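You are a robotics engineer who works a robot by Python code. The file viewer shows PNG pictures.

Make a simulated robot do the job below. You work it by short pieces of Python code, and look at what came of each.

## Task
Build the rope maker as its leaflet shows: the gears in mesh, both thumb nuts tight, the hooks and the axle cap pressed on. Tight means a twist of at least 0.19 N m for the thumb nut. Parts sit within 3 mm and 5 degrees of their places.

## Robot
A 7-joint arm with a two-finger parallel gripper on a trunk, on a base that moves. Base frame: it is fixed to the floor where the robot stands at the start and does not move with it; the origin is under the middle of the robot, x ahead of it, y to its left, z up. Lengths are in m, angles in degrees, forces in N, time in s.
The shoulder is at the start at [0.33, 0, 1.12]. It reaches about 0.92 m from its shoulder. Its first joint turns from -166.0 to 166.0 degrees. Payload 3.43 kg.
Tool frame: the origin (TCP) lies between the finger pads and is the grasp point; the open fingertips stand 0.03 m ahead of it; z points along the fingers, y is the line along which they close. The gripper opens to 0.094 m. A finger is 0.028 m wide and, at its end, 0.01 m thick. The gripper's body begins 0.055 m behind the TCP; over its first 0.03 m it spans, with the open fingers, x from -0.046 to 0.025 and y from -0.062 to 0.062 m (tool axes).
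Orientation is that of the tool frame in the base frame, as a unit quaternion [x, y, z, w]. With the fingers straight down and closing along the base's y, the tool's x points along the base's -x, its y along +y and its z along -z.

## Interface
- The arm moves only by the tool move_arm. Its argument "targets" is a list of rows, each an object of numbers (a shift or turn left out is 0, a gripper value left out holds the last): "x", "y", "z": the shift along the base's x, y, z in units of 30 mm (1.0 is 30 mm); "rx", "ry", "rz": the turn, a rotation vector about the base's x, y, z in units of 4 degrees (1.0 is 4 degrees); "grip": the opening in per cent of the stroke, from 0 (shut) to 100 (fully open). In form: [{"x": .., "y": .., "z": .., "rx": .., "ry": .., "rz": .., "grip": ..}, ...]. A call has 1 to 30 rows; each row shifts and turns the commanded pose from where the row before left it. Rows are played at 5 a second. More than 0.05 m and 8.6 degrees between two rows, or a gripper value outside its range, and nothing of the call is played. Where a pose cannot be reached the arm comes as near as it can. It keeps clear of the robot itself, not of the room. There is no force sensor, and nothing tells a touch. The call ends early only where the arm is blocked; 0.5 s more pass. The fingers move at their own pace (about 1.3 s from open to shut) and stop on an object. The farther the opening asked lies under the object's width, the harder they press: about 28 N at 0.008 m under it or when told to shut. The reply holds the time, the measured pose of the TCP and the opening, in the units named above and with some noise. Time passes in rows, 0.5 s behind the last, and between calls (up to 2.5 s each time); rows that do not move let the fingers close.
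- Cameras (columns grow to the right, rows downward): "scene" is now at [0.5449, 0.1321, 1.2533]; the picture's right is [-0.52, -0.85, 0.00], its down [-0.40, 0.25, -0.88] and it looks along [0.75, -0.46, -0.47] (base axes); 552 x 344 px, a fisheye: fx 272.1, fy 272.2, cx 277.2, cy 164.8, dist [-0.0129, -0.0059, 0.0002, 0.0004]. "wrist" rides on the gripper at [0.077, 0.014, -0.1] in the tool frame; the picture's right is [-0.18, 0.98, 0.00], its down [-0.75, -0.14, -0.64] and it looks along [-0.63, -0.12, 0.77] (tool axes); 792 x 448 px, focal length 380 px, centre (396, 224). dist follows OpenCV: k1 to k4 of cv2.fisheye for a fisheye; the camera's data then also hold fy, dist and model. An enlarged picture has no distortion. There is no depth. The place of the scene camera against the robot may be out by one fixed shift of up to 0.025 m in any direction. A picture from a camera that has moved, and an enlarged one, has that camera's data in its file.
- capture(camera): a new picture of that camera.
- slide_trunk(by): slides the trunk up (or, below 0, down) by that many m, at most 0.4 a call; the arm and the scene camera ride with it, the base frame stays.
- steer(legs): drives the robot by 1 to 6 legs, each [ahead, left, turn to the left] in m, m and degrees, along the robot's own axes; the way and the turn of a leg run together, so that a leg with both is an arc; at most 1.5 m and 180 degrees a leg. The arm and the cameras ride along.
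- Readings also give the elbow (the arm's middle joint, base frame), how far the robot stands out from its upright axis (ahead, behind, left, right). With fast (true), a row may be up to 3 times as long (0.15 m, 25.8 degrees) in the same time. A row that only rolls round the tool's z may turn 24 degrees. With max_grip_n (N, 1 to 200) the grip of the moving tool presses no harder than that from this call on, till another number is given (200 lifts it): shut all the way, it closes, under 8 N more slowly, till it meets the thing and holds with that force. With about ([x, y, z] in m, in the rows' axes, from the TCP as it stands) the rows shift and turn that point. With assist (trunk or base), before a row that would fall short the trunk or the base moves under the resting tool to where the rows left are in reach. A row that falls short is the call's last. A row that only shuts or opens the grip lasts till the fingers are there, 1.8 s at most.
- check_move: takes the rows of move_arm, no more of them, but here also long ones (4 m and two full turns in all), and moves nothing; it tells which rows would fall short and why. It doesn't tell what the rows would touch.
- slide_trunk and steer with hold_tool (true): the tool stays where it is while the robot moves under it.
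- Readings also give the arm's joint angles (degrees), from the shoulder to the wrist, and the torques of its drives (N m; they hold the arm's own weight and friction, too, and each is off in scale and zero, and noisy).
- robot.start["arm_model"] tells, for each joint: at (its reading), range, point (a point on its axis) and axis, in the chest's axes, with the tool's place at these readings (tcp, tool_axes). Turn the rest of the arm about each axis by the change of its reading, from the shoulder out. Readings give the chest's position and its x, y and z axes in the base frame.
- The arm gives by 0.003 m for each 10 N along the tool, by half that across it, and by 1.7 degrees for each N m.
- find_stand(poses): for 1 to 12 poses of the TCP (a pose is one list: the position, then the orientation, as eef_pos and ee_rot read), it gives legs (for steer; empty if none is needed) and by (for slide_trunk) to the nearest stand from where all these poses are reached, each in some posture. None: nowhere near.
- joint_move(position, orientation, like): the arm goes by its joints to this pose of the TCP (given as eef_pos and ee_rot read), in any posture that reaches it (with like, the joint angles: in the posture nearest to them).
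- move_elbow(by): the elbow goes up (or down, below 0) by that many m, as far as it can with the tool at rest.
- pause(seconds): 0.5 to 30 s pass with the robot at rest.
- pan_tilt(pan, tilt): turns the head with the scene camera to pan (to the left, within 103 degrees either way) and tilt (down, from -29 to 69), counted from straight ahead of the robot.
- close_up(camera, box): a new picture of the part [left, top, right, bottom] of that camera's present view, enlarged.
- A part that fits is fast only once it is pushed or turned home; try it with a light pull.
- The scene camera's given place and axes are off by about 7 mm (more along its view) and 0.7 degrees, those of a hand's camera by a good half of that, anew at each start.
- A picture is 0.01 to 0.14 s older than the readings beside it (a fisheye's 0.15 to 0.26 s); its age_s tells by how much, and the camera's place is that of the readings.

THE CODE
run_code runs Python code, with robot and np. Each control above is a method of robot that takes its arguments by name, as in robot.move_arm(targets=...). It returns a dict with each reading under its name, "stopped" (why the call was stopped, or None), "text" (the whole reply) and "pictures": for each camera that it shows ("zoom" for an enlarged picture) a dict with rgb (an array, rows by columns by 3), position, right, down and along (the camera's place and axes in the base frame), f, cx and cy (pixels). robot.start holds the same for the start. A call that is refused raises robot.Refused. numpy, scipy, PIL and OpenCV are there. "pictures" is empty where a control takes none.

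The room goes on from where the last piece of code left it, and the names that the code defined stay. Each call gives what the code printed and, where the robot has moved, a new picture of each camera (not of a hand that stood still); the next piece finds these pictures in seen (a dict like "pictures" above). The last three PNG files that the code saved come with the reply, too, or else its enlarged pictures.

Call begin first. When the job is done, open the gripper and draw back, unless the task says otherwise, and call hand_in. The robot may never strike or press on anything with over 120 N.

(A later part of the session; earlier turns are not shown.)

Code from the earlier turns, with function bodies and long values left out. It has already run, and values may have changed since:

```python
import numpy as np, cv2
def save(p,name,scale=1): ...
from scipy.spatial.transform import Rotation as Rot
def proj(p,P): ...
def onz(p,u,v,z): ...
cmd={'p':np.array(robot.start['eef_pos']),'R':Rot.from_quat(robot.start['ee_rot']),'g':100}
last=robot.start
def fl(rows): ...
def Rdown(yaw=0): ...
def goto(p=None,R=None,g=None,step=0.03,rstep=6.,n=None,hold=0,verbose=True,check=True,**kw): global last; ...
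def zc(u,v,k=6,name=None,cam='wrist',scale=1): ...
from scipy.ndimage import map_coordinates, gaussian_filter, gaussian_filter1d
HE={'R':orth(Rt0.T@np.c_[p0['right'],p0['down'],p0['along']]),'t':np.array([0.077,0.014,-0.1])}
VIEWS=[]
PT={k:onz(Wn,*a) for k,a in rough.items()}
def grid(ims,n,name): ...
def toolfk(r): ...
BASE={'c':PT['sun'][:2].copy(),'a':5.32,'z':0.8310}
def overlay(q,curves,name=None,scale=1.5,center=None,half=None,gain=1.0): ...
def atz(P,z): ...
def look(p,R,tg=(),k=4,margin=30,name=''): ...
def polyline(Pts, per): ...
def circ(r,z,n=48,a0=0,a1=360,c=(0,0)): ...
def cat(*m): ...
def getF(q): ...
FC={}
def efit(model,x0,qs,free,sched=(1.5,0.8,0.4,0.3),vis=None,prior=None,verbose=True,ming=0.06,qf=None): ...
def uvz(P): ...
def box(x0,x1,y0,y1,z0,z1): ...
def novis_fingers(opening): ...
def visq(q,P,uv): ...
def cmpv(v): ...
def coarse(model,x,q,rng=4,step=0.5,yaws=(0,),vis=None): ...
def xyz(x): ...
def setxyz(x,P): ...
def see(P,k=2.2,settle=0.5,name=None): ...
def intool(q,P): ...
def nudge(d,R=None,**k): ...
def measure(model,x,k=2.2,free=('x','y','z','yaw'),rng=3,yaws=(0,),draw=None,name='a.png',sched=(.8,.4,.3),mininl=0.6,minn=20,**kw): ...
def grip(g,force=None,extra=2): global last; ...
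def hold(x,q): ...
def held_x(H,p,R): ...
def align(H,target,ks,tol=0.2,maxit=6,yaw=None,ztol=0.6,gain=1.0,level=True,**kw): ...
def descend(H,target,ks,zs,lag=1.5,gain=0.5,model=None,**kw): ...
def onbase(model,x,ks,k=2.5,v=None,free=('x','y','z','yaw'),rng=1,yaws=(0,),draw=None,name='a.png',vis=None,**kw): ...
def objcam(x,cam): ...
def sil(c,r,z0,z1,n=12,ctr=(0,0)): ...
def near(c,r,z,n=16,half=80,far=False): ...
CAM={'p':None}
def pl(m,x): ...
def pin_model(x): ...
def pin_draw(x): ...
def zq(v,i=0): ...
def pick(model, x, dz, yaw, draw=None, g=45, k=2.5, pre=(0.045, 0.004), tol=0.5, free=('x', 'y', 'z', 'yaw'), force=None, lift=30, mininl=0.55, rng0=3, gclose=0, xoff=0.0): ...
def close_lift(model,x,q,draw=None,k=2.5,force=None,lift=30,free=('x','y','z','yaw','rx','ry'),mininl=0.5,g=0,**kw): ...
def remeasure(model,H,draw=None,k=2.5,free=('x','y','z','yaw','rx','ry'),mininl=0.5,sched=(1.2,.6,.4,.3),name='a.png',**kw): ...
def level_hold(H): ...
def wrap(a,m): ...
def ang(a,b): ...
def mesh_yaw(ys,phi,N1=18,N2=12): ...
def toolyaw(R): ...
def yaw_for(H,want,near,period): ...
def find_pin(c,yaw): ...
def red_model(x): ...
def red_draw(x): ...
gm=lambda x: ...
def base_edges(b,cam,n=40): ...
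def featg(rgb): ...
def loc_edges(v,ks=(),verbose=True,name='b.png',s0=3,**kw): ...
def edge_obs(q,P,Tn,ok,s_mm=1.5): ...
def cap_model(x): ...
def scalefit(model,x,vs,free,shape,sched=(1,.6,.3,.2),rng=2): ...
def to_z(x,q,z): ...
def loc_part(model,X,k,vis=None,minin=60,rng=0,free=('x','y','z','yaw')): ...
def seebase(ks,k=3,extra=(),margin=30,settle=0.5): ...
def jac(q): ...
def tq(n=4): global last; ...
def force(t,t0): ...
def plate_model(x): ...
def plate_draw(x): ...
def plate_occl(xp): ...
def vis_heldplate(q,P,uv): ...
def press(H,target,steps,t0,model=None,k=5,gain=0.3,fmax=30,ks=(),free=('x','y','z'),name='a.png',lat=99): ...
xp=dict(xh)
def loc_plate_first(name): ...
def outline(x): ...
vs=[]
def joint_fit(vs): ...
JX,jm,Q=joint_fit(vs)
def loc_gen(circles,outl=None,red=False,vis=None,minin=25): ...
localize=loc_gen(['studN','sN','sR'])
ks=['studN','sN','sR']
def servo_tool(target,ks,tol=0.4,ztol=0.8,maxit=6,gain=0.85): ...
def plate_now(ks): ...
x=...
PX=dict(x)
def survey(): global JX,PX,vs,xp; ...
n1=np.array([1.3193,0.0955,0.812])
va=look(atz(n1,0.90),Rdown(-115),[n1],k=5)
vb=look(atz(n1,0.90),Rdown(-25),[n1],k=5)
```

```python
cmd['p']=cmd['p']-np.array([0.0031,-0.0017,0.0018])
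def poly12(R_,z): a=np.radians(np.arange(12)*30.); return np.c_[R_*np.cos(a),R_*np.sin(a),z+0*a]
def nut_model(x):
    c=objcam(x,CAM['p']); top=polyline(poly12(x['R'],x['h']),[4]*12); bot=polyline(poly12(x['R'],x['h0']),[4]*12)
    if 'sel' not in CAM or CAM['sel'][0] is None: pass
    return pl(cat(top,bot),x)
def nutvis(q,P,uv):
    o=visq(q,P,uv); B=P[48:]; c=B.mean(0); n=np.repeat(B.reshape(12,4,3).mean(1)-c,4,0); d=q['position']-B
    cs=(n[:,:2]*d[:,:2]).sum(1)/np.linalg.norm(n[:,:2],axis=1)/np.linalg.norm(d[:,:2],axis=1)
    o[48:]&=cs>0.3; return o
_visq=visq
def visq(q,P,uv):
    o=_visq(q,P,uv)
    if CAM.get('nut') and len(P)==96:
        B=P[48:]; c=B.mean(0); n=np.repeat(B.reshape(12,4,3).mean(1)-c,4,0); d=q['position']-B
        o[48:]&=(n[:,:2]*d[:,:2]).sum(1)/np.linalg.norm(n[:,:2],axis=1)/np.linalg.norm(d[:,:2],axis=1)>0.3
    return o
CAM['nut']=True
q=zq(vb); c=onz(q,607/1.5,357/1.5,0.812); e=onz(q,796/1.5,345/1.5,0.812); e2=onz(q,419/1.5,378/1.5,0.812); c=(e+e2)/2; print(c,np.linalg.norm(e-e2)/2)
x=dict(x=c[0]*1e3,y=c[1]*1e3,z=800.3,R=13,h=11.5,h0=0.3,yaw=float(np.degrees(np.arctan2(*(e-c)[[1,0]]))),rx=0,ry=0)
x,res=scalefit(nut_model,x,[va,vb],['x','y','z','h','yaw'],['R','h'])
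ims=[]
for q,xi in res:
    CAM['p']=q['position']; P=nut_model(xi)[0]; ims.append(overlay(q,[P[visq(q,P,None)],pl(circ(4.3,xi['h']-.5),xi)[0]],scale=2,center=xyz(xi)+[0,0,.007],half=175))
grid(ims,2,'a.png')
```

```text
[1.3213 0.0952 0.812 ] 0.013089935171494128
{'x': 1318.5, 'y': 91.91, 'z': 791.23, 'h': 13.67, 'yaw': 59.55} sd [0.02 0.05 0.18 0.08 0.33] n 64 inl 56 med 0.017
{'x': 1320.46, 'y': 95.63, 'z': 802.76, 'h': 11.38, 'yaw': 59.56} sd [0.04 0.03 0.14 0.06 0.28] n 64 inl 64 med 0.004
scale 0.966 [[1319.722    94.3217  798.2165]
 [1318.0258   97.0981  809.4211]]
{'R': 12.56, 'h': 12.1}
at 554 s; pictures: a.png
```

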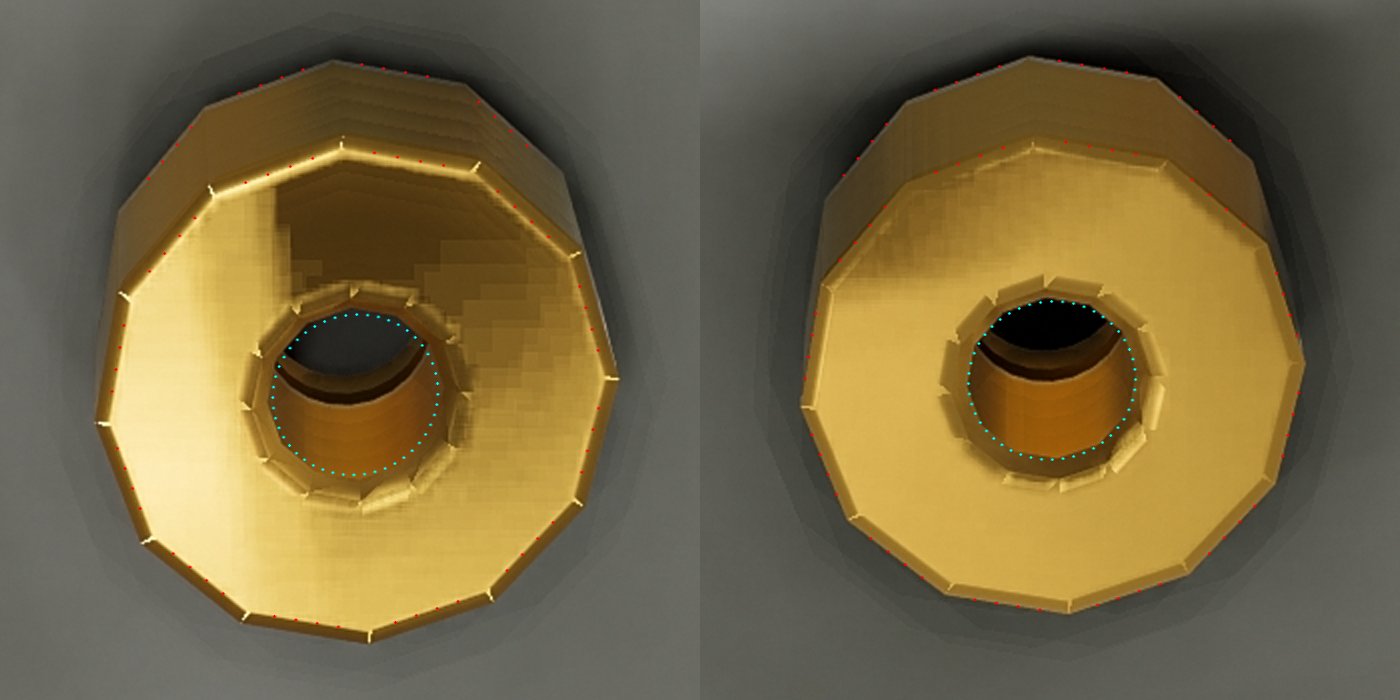

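```python
FMODE={'m':None}
def getF(q):
    k=(id(q['rgb']),FMODE['m'])
    if k not in FC or FC[k][0] is not q['rgb']:
        if len(FC)>40: FC.clear()
        a=q['rgb'].astype(np.float32)+4
        if FMODE['m']=='yellow':
            s=np.clip((a[...,0]-a[...,2])/(a[...,0]+a[...,2]),0,0.22)*20; F=np.stack([s,s,s],-1)
        else: F=np.sqrt(a)
        FC[k]=(q['rgb'],gaussian_filter(F,(0.6,0.6,0)))
    return FC[k][1]
def visq(q,P,uv):
    o=_visq(q,P,uv)
    if CAM.get('nut') and len(P)==96:
        for sl,sg in ((slice(0,48),-1),(slice(48,96),1)):
            B=P[sl]; c=B.mean(0); n=np.repeat(B.reshape(12,4,3).mean(1)-c,4,0); d=q['position']-B
            o[sl]&=sg*(n[:,:2]*d[:,:2]).sum(1)/np.linalg.norm(n[:,:2],axis=1)/np.linalg.norm(d[:,:2],axis=1)>0.02
    return o
FMODE['m']='yellow'
x=dict(res[1][1]); x.update(R=13,h=11.4)
x,res=scalefit(nut_model,x,[va,vb],['x','y','z','h','yaw'],['R','h'],rng=3)
ims=[]
for q,xi in res:
    CAM['p']=q['position']; P=nut_model(xi)[0]; ims.append(overlay(q,[P[visq(q,P,None)],pl(circ(4.3,xi['h']-.5),xi)[0]],scale=2,center=xyz(xi)+[0,0,.007],half=175))
grid(ims,2,'a.png')
```

```text
{'x': 1320.44, 'y': 95.68, 'z': 803.84, 'h': 11.47, 'yaw': 59.23} sd [0.06 0.12 0.42 0.17 0.35] n 48 inl 45 med 0.012
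{'x': 1319.89, 'y': 95.98, 'z': 803.93, 'h': 11.81, 'yaw': 59.41} sd [0.14 0.08 0.46 0.17 0.39] n 48 inl 46 med 0.024
scale 1.0045 [[1320.291    95.3736  802.9708]
 [1320.2139   95.7904  803.0501]]
{'R': 13.06, 'h': 11.69}
at 554 s; pictures: a.png
```

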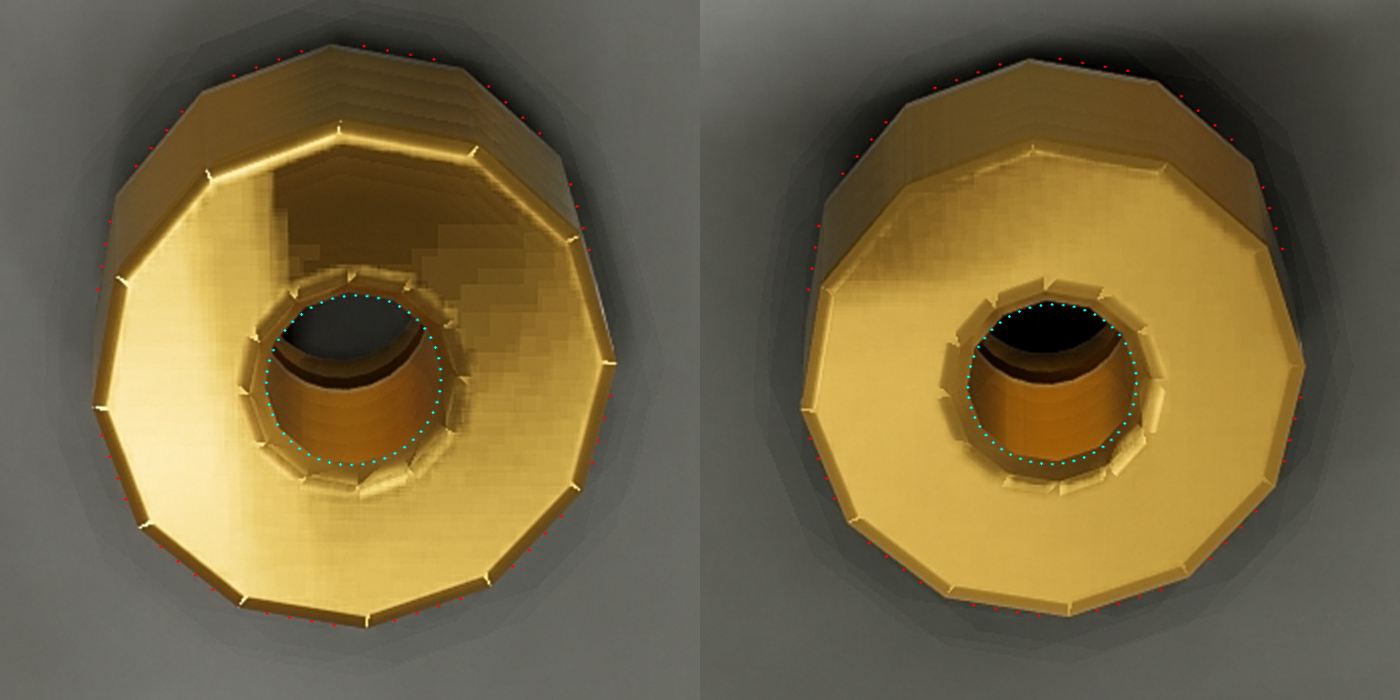

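```python
FMODE['m']=None
x.update(R=13,h=11.4,h0=0.3); NUT=dict(x)
for v in (va,vb):
    q=zq(v); xi=efit(nut_model,x,[q],['x','y','z','yaw'],vis=visq,sched=(.5,.3,.2))
NUT=dict(xi)
x,q=pick(nut_model,xi,0.032,xi['yaw']+15-90-30,g=42,k=4,pre=(0.03,0.005),tol=0.4,mininl=0.6)
```

```text
{'x': 1320.15, 'y': 95.13, 'z': 802.42, 'yaw': 59.51} sd [0.02 0.04 0.1  0.33] n 48 inl 48 med 0.006
{'x': 1320.49, 'y': 95.61, 'z': 802.66, 'yaw': 59.53} sd [0.04 0.03 0.1  0.33] n 48 inl 48 med 0.004
{'x': 1320.48, 'y': 95.04, 'z': 802.87, 'yaw': 59.43} sd [0.03 0.04 0.1  0.4 ] n 48 inl 48 med 0.005
in tool [-1.3  -0.68 60.06] open 0.0394 nvis 48
{'x': 1320.79, 'y': 95.26, 'z': 803.28, 'yaw': 59.5} sd [0.03 0.04 0.09 0.41] n 48 inl 48 med 0.004
in tool [ 0.33 -0.15 38.48] open 0.0394 nvis 48
{'x': 1320.1, 'y': 96.14, 'z': 802.5, 'yaw': 59.55} sd [0.03 0.04 0.08 0.41] n 48 inl 48 med 0.004
in tool [-0.05 -1.06 32.07] open 0.0394 nvis 48
{'x': 1320.76, 'y': 95.61, 'z': 802.79, 'yaw': 59.53} sd [0.03 0.04 0.08 0.41] n 48 inl 48 med 0.004
in tool [ 0.09  0.22 31.66] open 0.0394 nvis 48
at 559 s; pictures: scene, wrist, a.png
```

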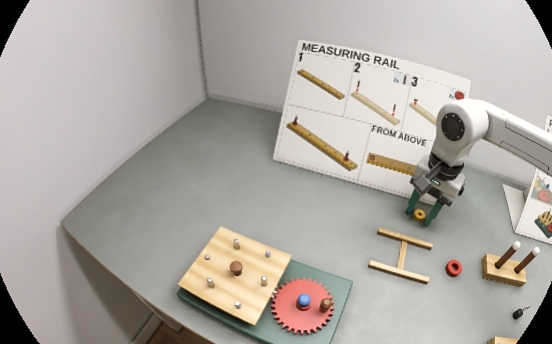

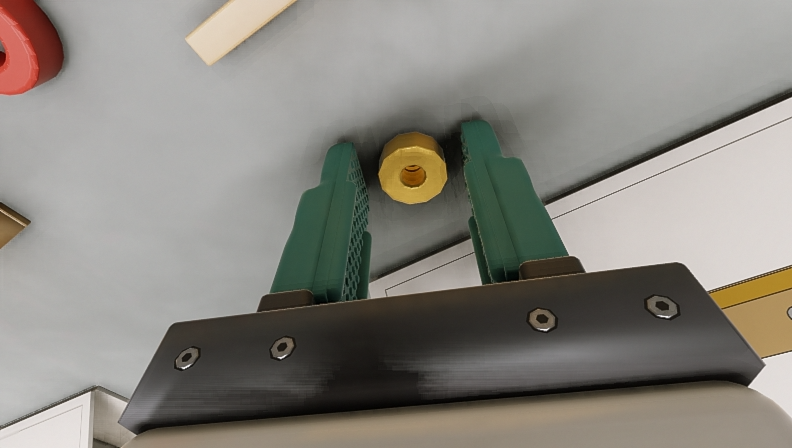

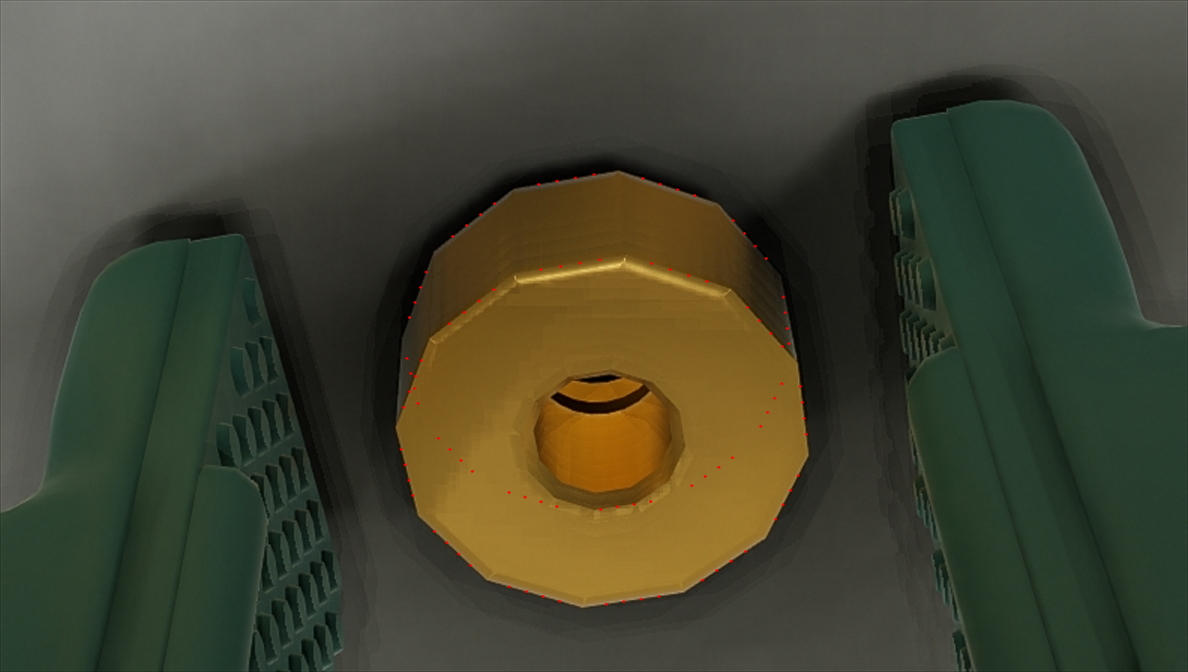

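```python
print(np.array(last['eef_pos'])-toolfk(last)[0], q['position']-VIEWS[-1]['full']['position'])
H=close_lift(nut_model,x,q,k=4,free=('x','y','z','yaw'),mininl=0.5,sched=(.8,.4,.2))
goto(atz(cmd['p'],0.96),verbose=False)
goto([1.25,0.3,0.96],Rdown(-10),verbose=False)
goto(atz(PT['studF'],0.95),Rdown(45))
```

```text
[0.0005 0.0003 0.0011] [-0.0064 -0.0052  0.0001]
t=560.5 p=[1.3214 0.0956 0.8361] dp(mm)=[1.7 1.9 1. ] dR=[ 0.    0.   -0.06] open=0.0249 q=[51.2, 88.9, -100.7, 77.0, -88.6, 79.5, -108.9] tq=[-0.4, 20.62, 10.18, 1.69, 0.58, 0.08, -0.16]
{'x': 1319.36, 'y': 95.45, 'z': 830.91, 'yaw': 59.46} sd [0.03 0.04 0.08 0.41] n 38 inl 38 med 0.007
held at [ 0.0893  0.0423 32.313 ] axis in tool [ 0.0016 -0.0013 -1.    ] nvis 40 open 0.0249
t=568.9 p=[1.2178 0.4138 0.9489] dp(mm)=[ 1.1  0.7 -1.1] dR=[0.21 0.09 0.03] open=0.0249 q=[22.0, 95.0, -90.7, 93.5, -85.0, 88.8, -153.8] tq=[-0.8, 18.27, 10.84, 1.54, 0.69, 0.04, -0.16]
at 569 s; pictures: scene, wrist, a.png
```

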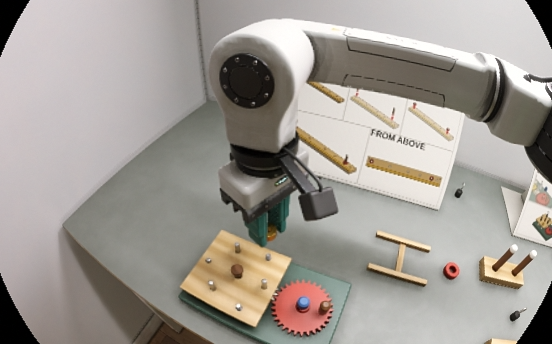

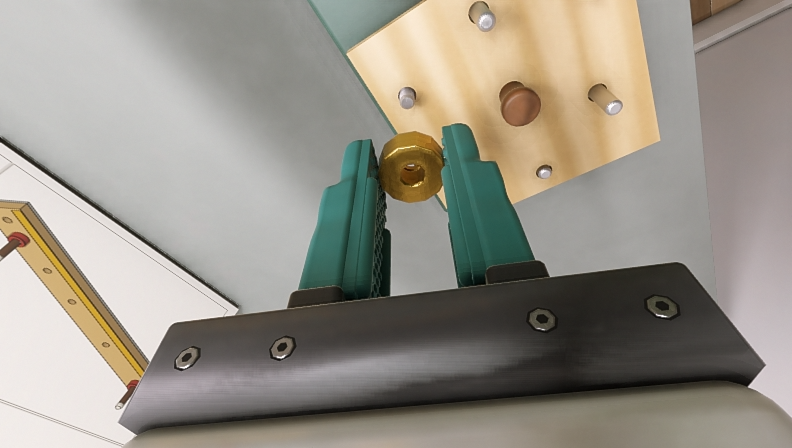

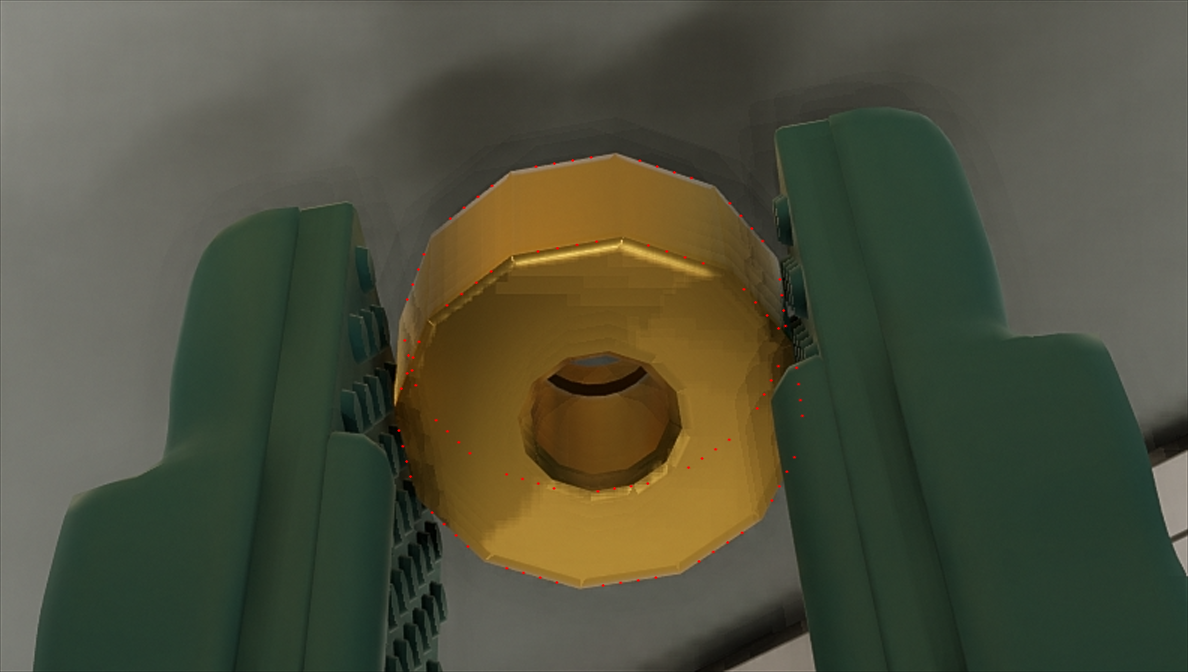

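```python
H=level_hold(H); H['t'][1]=0
def vis_nut(q,P,uv):
    o=_visq(q,P,uv); p,R=q['tool']; Pt=R.inv().apply(P-p); c=HE['t']
    for z in (0.020,0.026,0.033):
        t=(z-c[2])/(Pt[:,2]-c[2]); X=c+(Pt-c)*t[:,None]; o&=~((t<1)&(np.hypot(X[:,0],X[:,1])<0.0145))
    return o
localize=loc_gen(['studF','studN','sF','sN','sR'],outl=PX,vis=vis_nut); ks=['studF','studN','sF','sN','sR']
v=seebase(ks); p,R=localize(v,ks,name='c.png')
localize=loc_gen(['studN','sF','sN','sR'],outl=PX,vis=vis_nut); ks=['studN','sF','sN','sR']
goto(atz(PT['studF'],0.905),Rdown(55),step=0.01)
v,p,R,xh=align(H,atz(PT['studF'],0.8635),ks,tol=0.4,gain=0.8,maxit=6,ztol=1.0); print(v['fit'])
```

```text
{'x': 0.55, 'y': -0.48, 'z': 0.67, 'u': 0.03, 'v': 0.04, 'w': -0.01} sd [0.05 0.05 0.05 0.01 0.02 0.01] n 282 inl 210 med 0.034
t=570.7 p=[1.2163 0.4151 0.9043] dp(mm)=[-0.4  2.  -0.7] dR=[-0.05  0.1   0.03] open=0.0249 q=[21.6, 91.5, -94.0, 93.4, -88.6, 86.0, -163.3] tq=[-0.61, 18.19, 10.5, 1.8, 0.55, 0.03, -0.15]
err [-0.07 -1.81 -9.29] tilt -0.01 0.25 yaw 160.04 cmd-act [-0.26 -1.89 -0.11] 0
err [-0.83 -1.42 -1.87] tilt -0.04 0.32 yaw 160.04 cmd-act [-1.11 -2.96 -0.12] 0
err [ 0.27  0.6  -0.53] tilt -0.08 0.3 yaw 160.05 cmd-act [-0.66 -2.11 -0.28] 0
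err [0.08 0.54 0.14] tilt -0.03 0.29 yaw 160.03 cmd-act [-0.63 -1.66 -0.03] 0
err [-0.1   0.54  0.63] tilt -0.07 0.28 yaw 160.04 cmd-act [-0.75 -1.25  0.57] 0
err [-0.31 -0.5  -0.8 ] tilt -0.06 0.3 yaw 160.04 cmd-act [-1.05 -1.85 -0.36] 0
{'x': 0.30126421408227333, 'y': 0.192031174954923, 'z': 0.8473113647920905, 'u': 0.026721388284175765, 'v': 0.08297615954691866, 'w': 0.10685368814541917, '_n': 290, '_inl': 253, '_med': 0.026590666298389486}
at 577 s; pictures: scene, wrist, c.png, b.png
```

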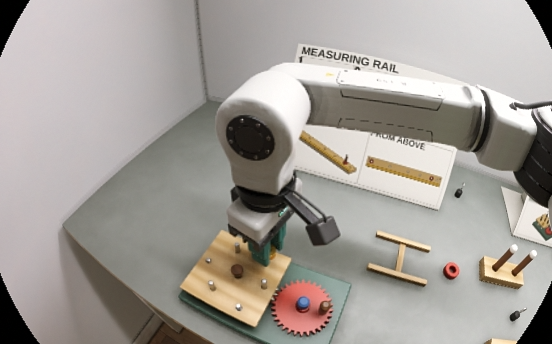

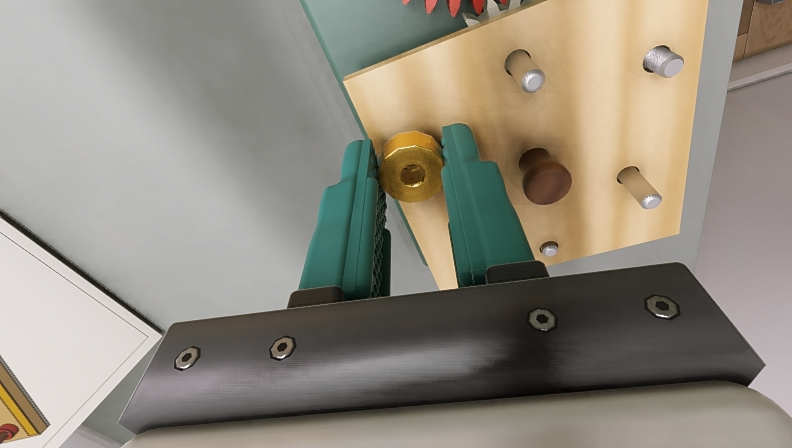

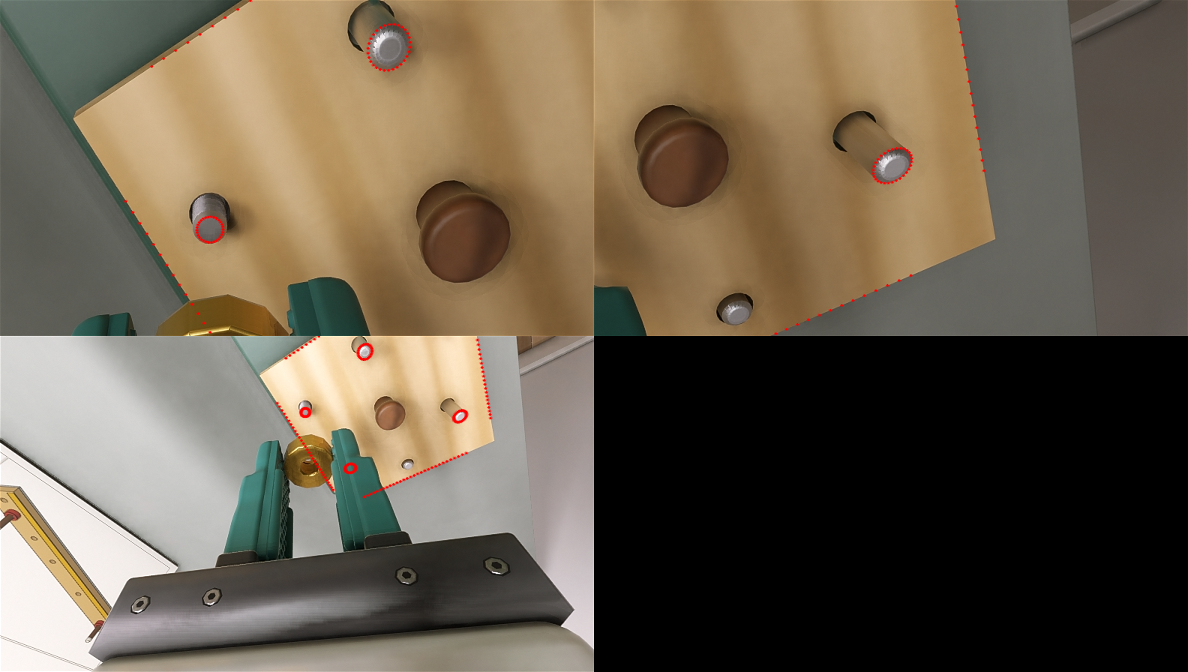

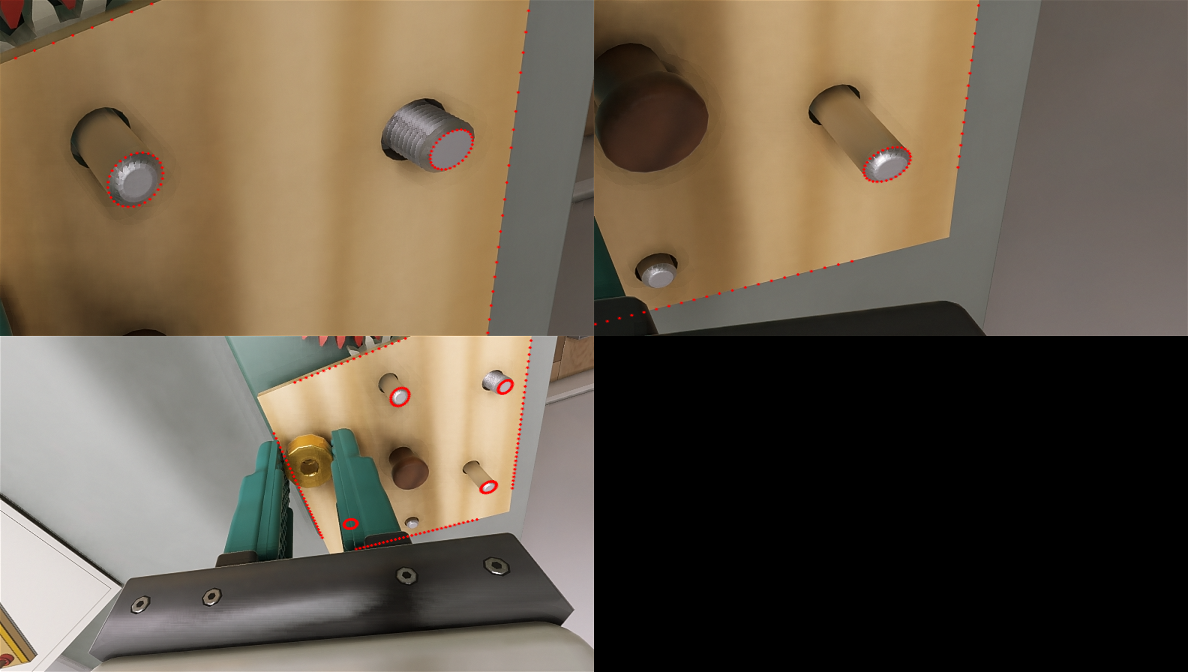

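```python
t0=tq(4); print(t0)
v,p,R,xh=press(H,PT['studF'],[1.5]*9,t0,nut_model,k=4,fmax=4,free=('x','y','z'),gain=0.3,ks=ks)
```

```text
[-0.3075 18.5275 10.7175  1.7725  0.62    0.09   -0.1475]
z 861.79 xy [-0.31 -0.49] cmd-act [-1.13 -1.97  0.65] F [-0.1 -0.1  0.1] slip [-0.03  0.05  0.09] inl 35
z 860.75 xy [0.12 0.49] cmd-act [-0.8  -1.17  0.19] F [-0.1 -0.  -0.1] slip [-0.    0.05  0.04] inl 35
z 860.24 xy [-0.09  0.39] cmd-act [-0.96 -1.12 -0.8 ] F [-0.2 -0.2 -0.4] slip [-0.01  0.05  0.02] inl 35
z 858.91 xy [-0.02  0.05] cmd-act [-0.86 -1.32 -0.96] F [ 0.4 -0.1 -1.6] slip [-0.07  0.05  0.15] inl 36
z 858.95 xy [-0.02  0.05] cmd-act [-0.85 -1.3  -2.5 ] F [ 0.7  0.2 -6. ] slip [-0.08  0.05  0.17] inl 35
at 585 s; pictures: scene, wrist, a.png
```

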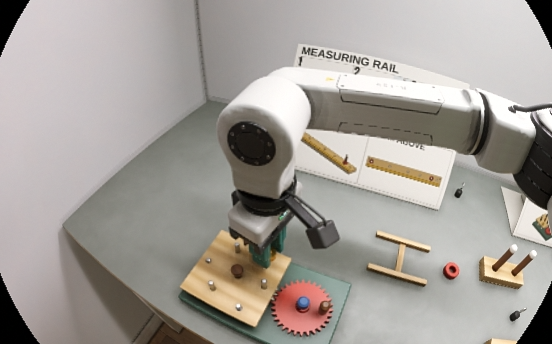

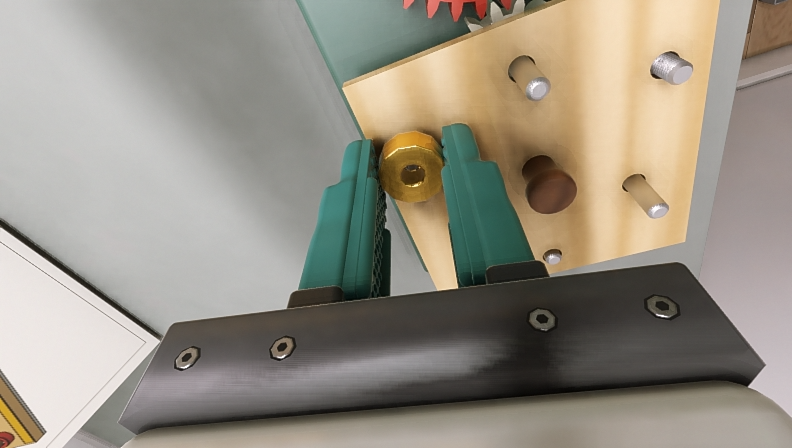

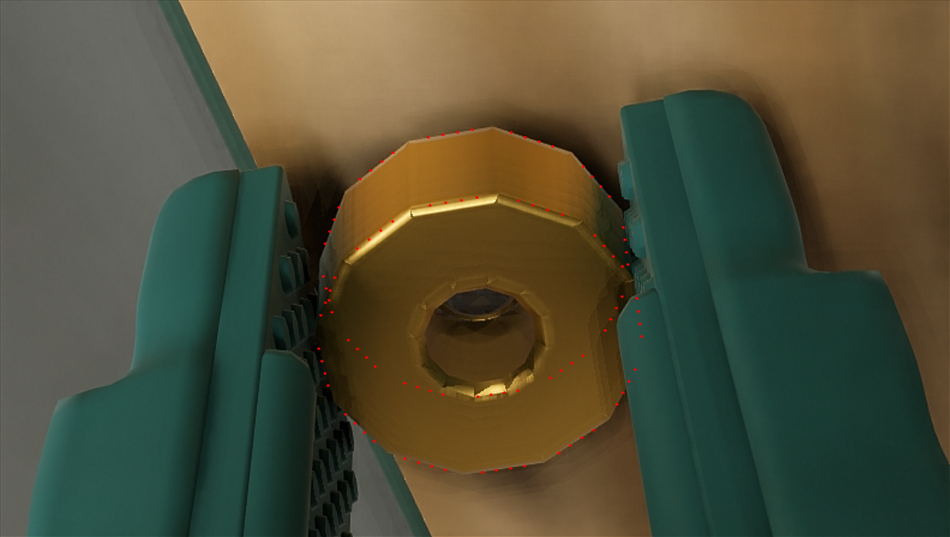

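```python
TL=[]
def nut_state(H,target,ks,name=None):
    v=seebase(ks); p,R=localize(v,ks,verbose=False,name=None); xh=held_x(H,p,R)
    uv=proj(zq(v,None),xyz(xh)); v['z'].append(zc(uv[0],uv[1],4)); q=zq(v,-1)
    xm=efit(nut_model,xh,[q],['x','y','yaw'],vis=visq,sched=(.8,.4,.2),verbose=False)
    if name: overlay(q,[nut_model(xm)[0]],name,scale=1.2)
    return v,p,R,xh,xm
def turn(H,target,ks,steps,t0,pitch=0.,pre=1.8,stop_t=0.08,stop_z=None,gain=0.3,zoff=0.):
    v,p,R,xh,xm=nut_state(H,target,ks)
    for a in steps:
        e=(np.array(target)-xyz(xh))*1e3; ca=(cmd['p']-p)*1e3
        dz=(-pre+zoff-ca[2])*0.7-pitch*a/360
        nudge([e[0]*gain,e[1]*gain,dz],Rot.from_euler('z',-a,degrees=True)*cmd['R'],rstep=5,verbose=False,check=False)
        v,p,R,xh,xm=nut_state(H,target,ks,'a.png'); T=np.array(last['joint torques']); F=force(T,t0); tw=T[6]-t0[6]
        TL.append((last['joint angles'][6],xh['z'],tw))
        print('J7 %.1f z %.2f xy %s cmd-act %s F %s twist %.3f slipyaw %.1f lag %.2f base %s'%(last['joint angles'][6],xh['z'],np.round((np.array(target)-xyz(xh))[:2]*1e3,2),np.round((cmd['p']-p)*1e3,2),np.round(F,1),tw,wrap(xm['yaw']-xh['yaw'],30),wrap(toolyaw(R)-toolyaw(cmd['R']),360),np.round([v['fit'][k] for k in 'xyzw'],2)))
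        if tw>stop_t or (stop_z is not None and xh['z']<stop_z) or abs(F[2])>20: break
    return v,p,R,xh
v,p,R,xh=turn(H,PT['studF'],ks,[15,15,30,30,30],t0,stop_z=852)
```

```text
J7 -148.6 z 858.95 xy [-0.01  0.06] cmd-act [-0.87 -1.29 -2.02] F [ 0.9  2.1 -3.5] twist 0.008 slipyaw 0.0 lag 0.18 base [ 0.23 -0.17  0.66  0.02]
J7 -133.5 z 858.89 xy [-0.    0.03] cmd-act [-0.93 -1.27 -1.8 ] F [ 0.5  2.2 -3.9] twist 0.008 slipyaw 0.1 lag 0.09 base [ 0.08 -0.26  0.43  0.16]
J7 -103.1 z 858.76 xy [-0.03  0.04] cmd-act [-0.7  -1.22 -1.68] F [-1.6  2.  -4.1] twist 0.008 slipyaw 0.4 lag -0.04 base [-0.32 -0.21 -0.98  0.09]
J7 -73.4 z 858.77 xy [0.03 0.03] cmd-act [-0.71 -1.21 -1.77] F [ 0.7  0.1 -1.8] twist -0.012 slipyaw 0.3 lag 0.21 base [ 0.02  0.23 -1.25  0.09]
J7 -43.2 z 858.63 xy [0.02 0.01] cmd-act [-0.73 -1.23 -1.65] F [ 1.1  0.4 -1.5] twist -0.032 slipyaw 0.2 lag -0.07 base [ 0.25  0.21 -1.05  0.05]
at 594 s; pictures: scene, wrist, a.png
```

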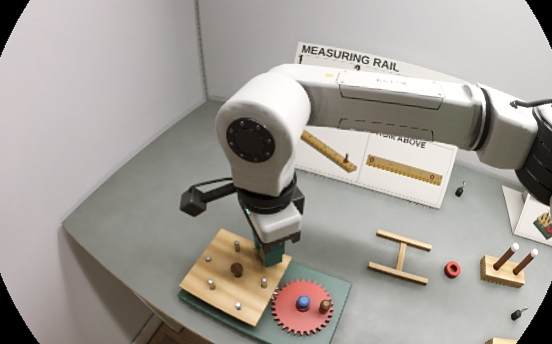

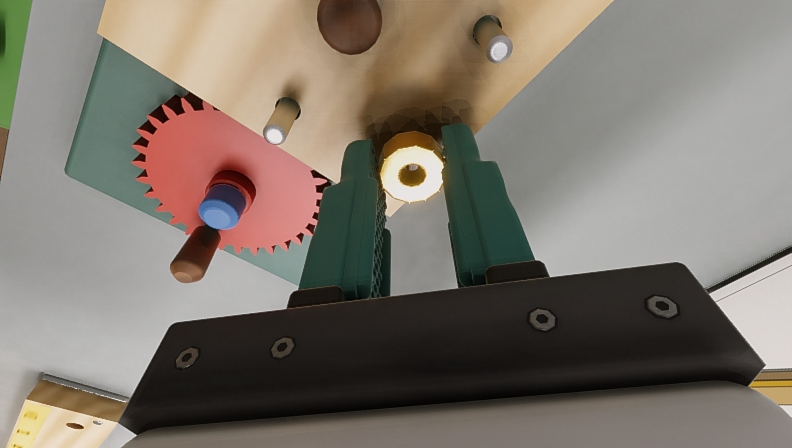

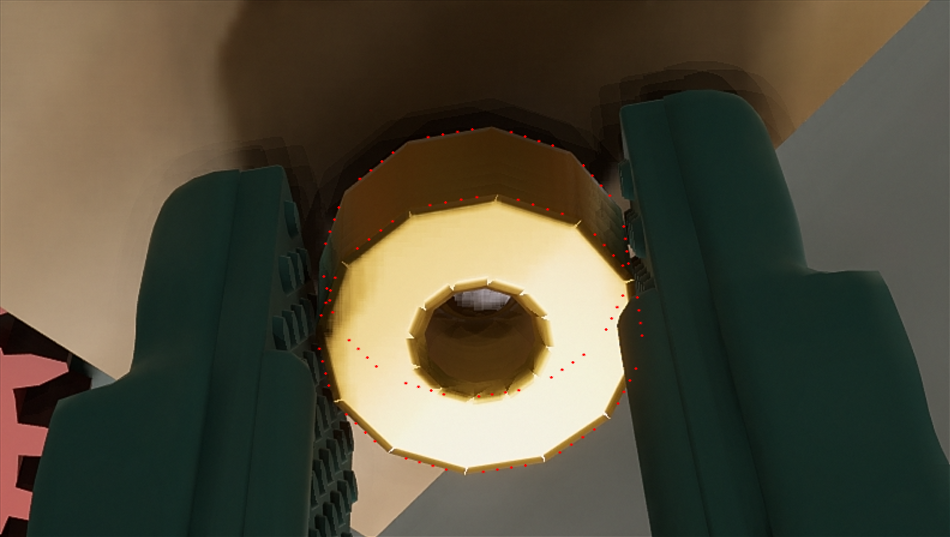

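```python
v,p,R,xh=turn(H,PT['studF'],ks,[50,50,50,55],t0,stop_z=852,pitch=1.25,pre=2.0)
```

```text
J7 6.6 z 858.31 xy [ 0.04 -0.04] cmd-act [-0.78 -1.18 -1.74] F [ 1.1 -0.   1.2] twist -0.012 slipyaw 0.4 lag -0.06 base [ 0.42 -0.34  0.43  0.01]
J7 56.7 z 858.21 xy [-0.09 -0.05] cmd-act [-0.78 -1.2  -2.  ] F [ 1.  -0.  -1.7] twist -0.022 slipyaw 0.3 lag -0.12 base [0.04 0.48 0.26 0.09]
J7 106.9 z 858.07 xy [ 2.17 -1.11] cmd-act [ 1.61 -2.48 -2.04] F [-2.  -0.2 -1.8] twist 0.008 slipyaw 0.6 lag -0.01 base [-2.04  1.98  0.21  0.15]
J7 161.4 z 857.85 xy [-0.07  0.02] cmd-act [-0.27 -1.62 -1.98] F [ 2.3 -0.1  0.6] twist -0.012 slipyaw 0.8 lag 0.01 base [0.19 0.37 0.53 0.  ]
at 606 s; pictures: scene, wrist, a.png
```

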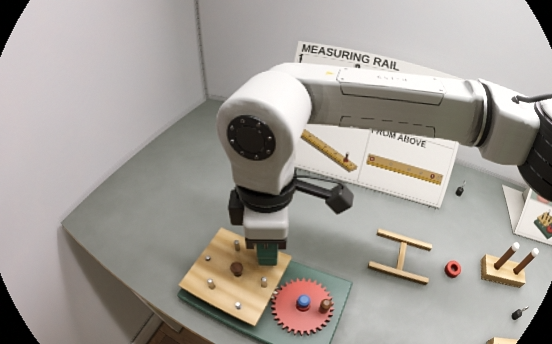

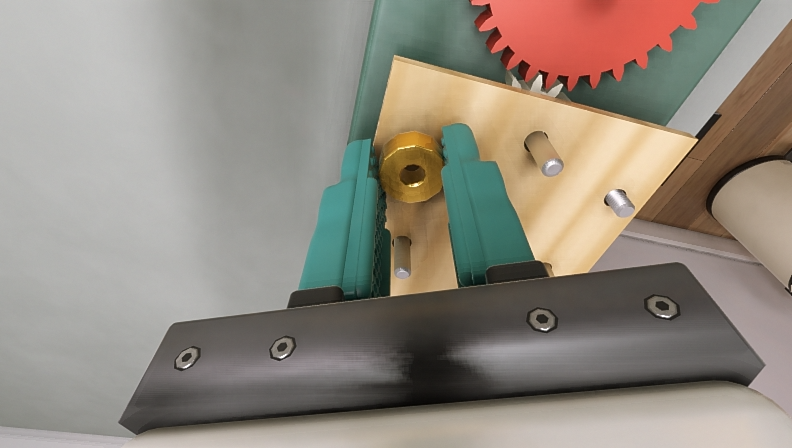

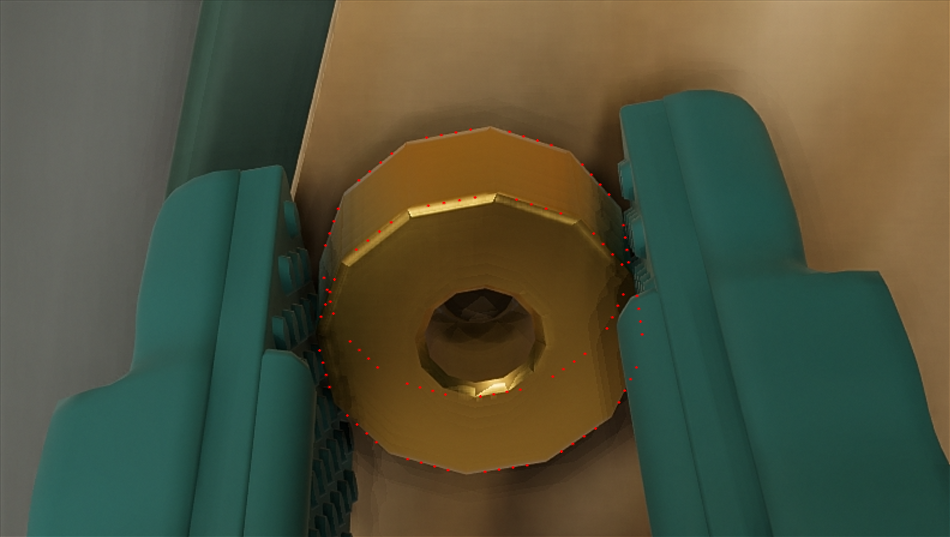

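```python
def rollrows(a,step=23.):
    n=int(np.ceil(abs(a)/step)); return [dict(rz=a/n/4) for _ in range(n)]
def roll(a):
    global last
    r=robot.move_arm(targets=fl(rollrows(a))); last=r; cmd['R']=Rot.from_euler('z',a,degrees=True)*cmd['R']
    if r['stopped'] or 'out of reach' in r['text']: print(r['text']); raise RuntimeError('roll')
def screw(H,a,pitch=1.25,step=8.,d=(0,0,0)):
    global last
    n=int(np.ceil(abs(a)/step)); rows=[]; p=cmd['p'].copy(); R=cmd['R']; t=H['t']*[1,0,0]
    for i in range(n):
        R2=Rot.from_euler('z',-a/n,degrees=True)*R; dp=R.apply(t)-R2.apply(t)+[0,0,-pitch*1e-3*a/n/360]+np.array(d)*1e-3/n
        rows.append(dict(x=dp[0]/.03,y=dp[1]/.03,z=dp[2]/.03,rz=-a/n/4)); p=p+dp; R=R2
    r=robot.move_arm(targets=fl(rows)); last=r; cmd['p'],cmd['R']=p,R
    if r['stopped'] or 'out of reach' in r['text']: print(r['text']); raise RuntimeError('screw')
def nut_free(X,ks):
    v=seebase(ks); p,R=localize(v,ks,verbose=False,name=None)
    uv=proj(zq(v,None),xyz(X)); v['z'].append(zc(uv[0],uv[1],4)); q=zq(v,-1)
    best=None
    for dy in (0,10,20):
        xx=dict(X); xx['yaw']=X['yaw']+dy
        try: xm=efit(nut_model,xx,[q],['z','yaw'],vis=visq,sched=(1.2,.6,.3),verbose=False)
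        except Exception: continue
        if best is None or xm['_inl']>best['_inl']: best=xm
    overlay(q,[nut_model(best)[0]],'b.png',scale=1.2)
    return v,p,R,best,q
def regrip(X,ks,back=330,force=9,dz=0.0323,neutral=None):
    grip(40,extra=0) if cmd['g']<30 else None
    if back: roll(back)
    for i in range(4):
        v,p,R,X,q=nut_free(X,ks)
        e=(xyz(X)+[0,0,dz]-p)*1e3; dy=wrap(X['yaw']+15-90-toolyaw(R),30)
        print('  free: nut z %.2f inl %d/%d err %s dyaw %.1f J7 %.0f base %s'%(X['z'],X['_inl'],X['_n'],np.round(e,2),dy,last['joint angles'][6],np.round([v['fit'][k] for k in 'xyzw'],2)))
        if np.linalg.norm(e)>4: raise RuntimeError('odd')
        if np.hypot(*e[:2])<0.55 and abs(e[2])<0.8 and abs(dy)<2 or i==3: break
        nudge(e*0.7,Rot.from_euler('z',dy if abs(dy)>=2 else 0,degrees=True)*cmd['R'],verbose=False,check=False)
    t0=np.array(last['joint torques'])
    grip(0,force,extra=2)
    v=seebase(ks); p,R=localize(v,ks,verbose=False,name=None); v['z'].append(zc(*proj(zq(v,None),xyz(X)),4)); q=zq(v,-1)
    X=efit(nut_model,X,[q],['z','yaw'],vis=visq,sched=(.8,.4,.3),verbose=False)
    H=level_hold(hold(X,q)); print('  held',np.round(H['t']*1e3,2),'z %.2f'%X['z'],'cmd-act',np.round((cmd['p']-p)*1e3,2)); H['t'][1]=0
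    return H,X,t0
def report(H,target,ks,t7=-0.15):
    v,p,R,xh,xm=nut_state(H,target,ks,'a.png'); tw=last['joint torques'][6]-t7
    print('J7 %.1f z %.2f xy %s cmd-act %s twist %.3f slip %.1f lag %.2f base %s open %.4f'%(last['joint angles'][6],xh['z'],np.round((np.array(target)-xyz(xh))[:2]*1e3,2),np.round((cmd['p']-p)*1e3,2),tw,wrap(xm['yaw']-xh['yaw'],30),wrap(toolyaw(R)-toolyaw(cmd['R']),360),np.round([v['fit'][k] for k in 'xyzw'],2),last['opening']))
    X=setxyz(xm,atz(target,xh['z']*1e-3)); X.update(rx=0,ry=0); return X,tw
X=setxyz(xh,atz(PT['studF'],xh['z']*1e-3)); X.update(rx=0,ry=0)
nudge([-0.4,0.3,1.5],verbose=False)
def stroke(X,target,ks,chunks=(110,110,110),force=9,zmin=0):
    H,X,t0=regrip(X,ks,back=sum(chunks) if last['joint angles'][6]>0 else 0,force=force)
    for a in chunks:
        screw(H,a); last_=robot.pause(seconds=0.5); tw=last_['joint torques'][6]+0.15; print('   twist %.3f'%tw,last_['joint torques'])
        if tw>0.07: break
    X,tw=report(H,target,ks); return H,X,tw
H,X,tw=stroke(X,PT['studF'],ks)
```

```text
t=607.7 p=[1.2187 0.4134 0.8904] dp(mm)=[2.5 1.6 0.7] dR=[-0.    0.32 -0.  ] open=0.0378 q=[21.6, 92.7, -96.4, 93.4, -87.4, 83.5, 161.3] tq=[-0.31, 18.41, 10.43, 1.34, 0.59, 0.11, -0.19]
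  free: nut z 857.74 inl 47/48 err [-1.17 -0.21 -1.36] dyaw 1.0 J7 -168 base [ 0.42 -0.1   0.28  0.02]
  free: nut z 857.73 inl 48/48 err [ 1.   -0.37 -0.11] dyaw 1.0 J7 -168 base [ 0.6  -0.41  0.37 -0.01]
  free: nut z 857.74 inl 48/48 err [ 0.97 -0.35 -0.11] dyaw 1.0 J7 -168 base [ 0.62 -0.42  0.38 -0.02]
  free: nut z 857.77 inl 48/48 err [-0.23 -0.4   0.32] dyaw 1.0 J7 -168 base [0.29 0.22 0.51 0.09]
t=616.4 p=[1.2167 0.4148 0.8908] dp(mm)=[-0.1  3.6  2.2] dR=[ 0.3   0.17 -0.25] open=0.0251 q=[21.8, 91.7, -94.9, 93.6, -88.5, 84.8, -168.3] tq=[-0.04, 18.34, 10.22, 1.33, 0.35, 0.1, -0.13]
  held [ 0.99  0.02 32.46] z 857.74 cmd-act [-0.51 -2.64 -1.62]
   twist 0.010 [1.17, 18.7, 9.7, 1.09, 0.16, 0.53, -0.14]
   twist 0.020 [1.53, 19.94, 10.49, 0.15, -0.1, 0.36, -0.13]
   twist 0.020 [0.89, 19.54, 10.3, 0.62, 0.37, 0.47, -0.13]
J7 161.7 z 857.38 xy [-0.08  0.11] cmd-act [-0.49 -2.54 -2.41] twist 0.000 slip 5.0 lag -0.46 base [0.42 0.   0.29 0.07] open 0.0251
at 628 s; pictures: scene, wrist, b.png, a.png
```

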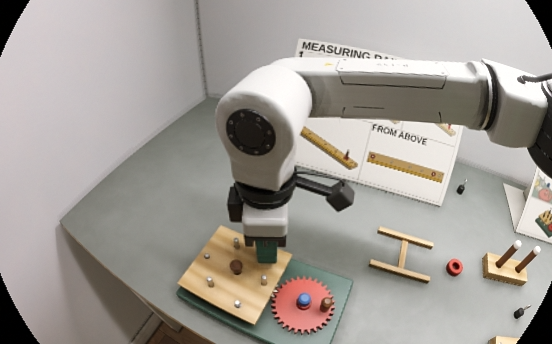

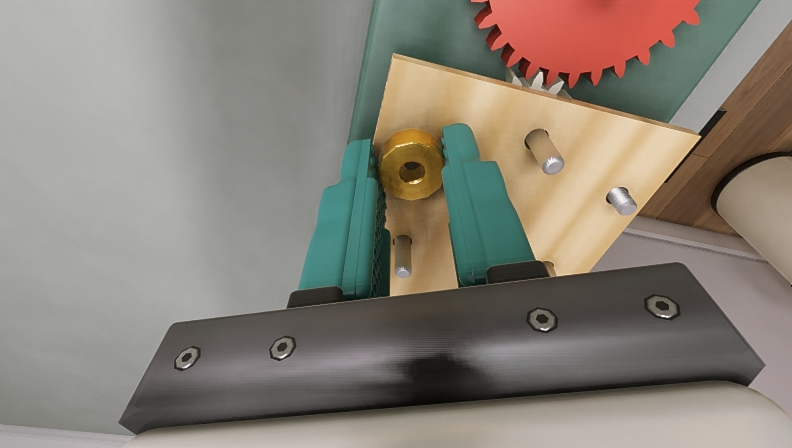

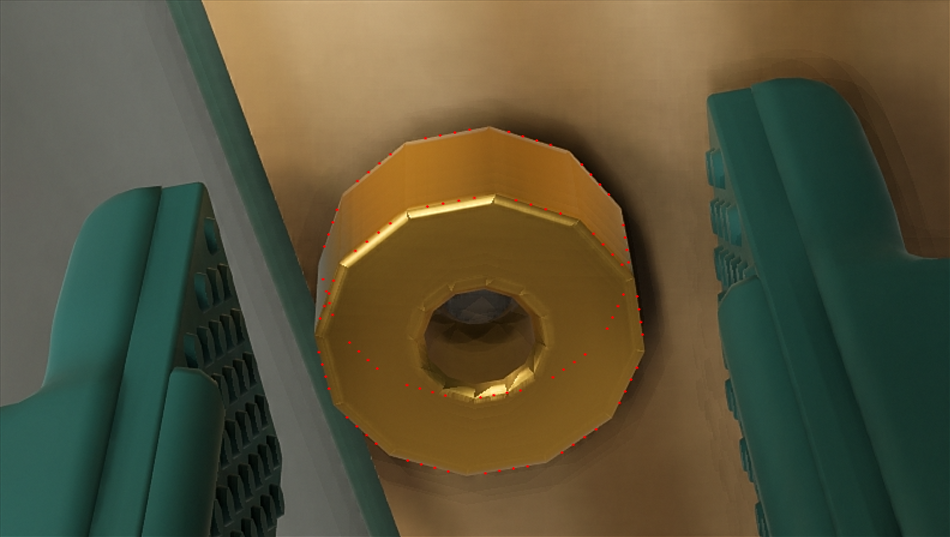

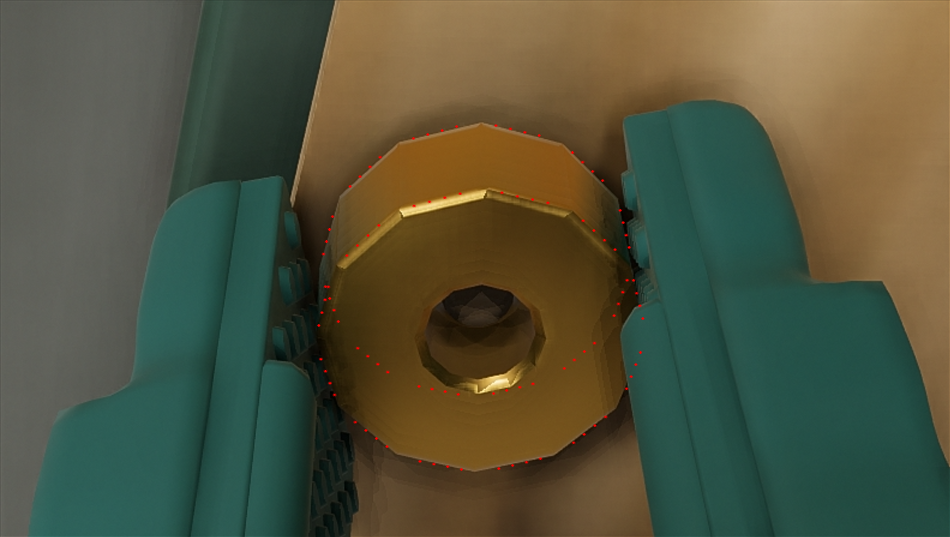

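```python
grip(40,extra=0)
v,p,R,X,q=nut_free(X,ks); print(X['z'],X['_inl'],(xyz(X)+[0,0,.0323]-p)*1e3,cmd['p']-p,last['chest position'])
```

```text
t=629.3 p=[1.2175 0.4125 0.8886] dp(mm)=[1.2 1.2 1.2] dR=[ 0.16  0.   -0.16] open=0.0371 q=[21.4, 97.3, -100.4, 94.0, -83.2, 79.0, 161.2] tq=[-0.76, 18.65, 10.24, 1.1, 0.55, 0.12, -0.18]
856.6314336139268 48 [-0.334   0.2031 -1.4865] [-0.0007 -0.0016 -0.003 ] [0.7809, 0.197, 1.1116]
at 630 s; pictures: scene, wrist, b.png
```

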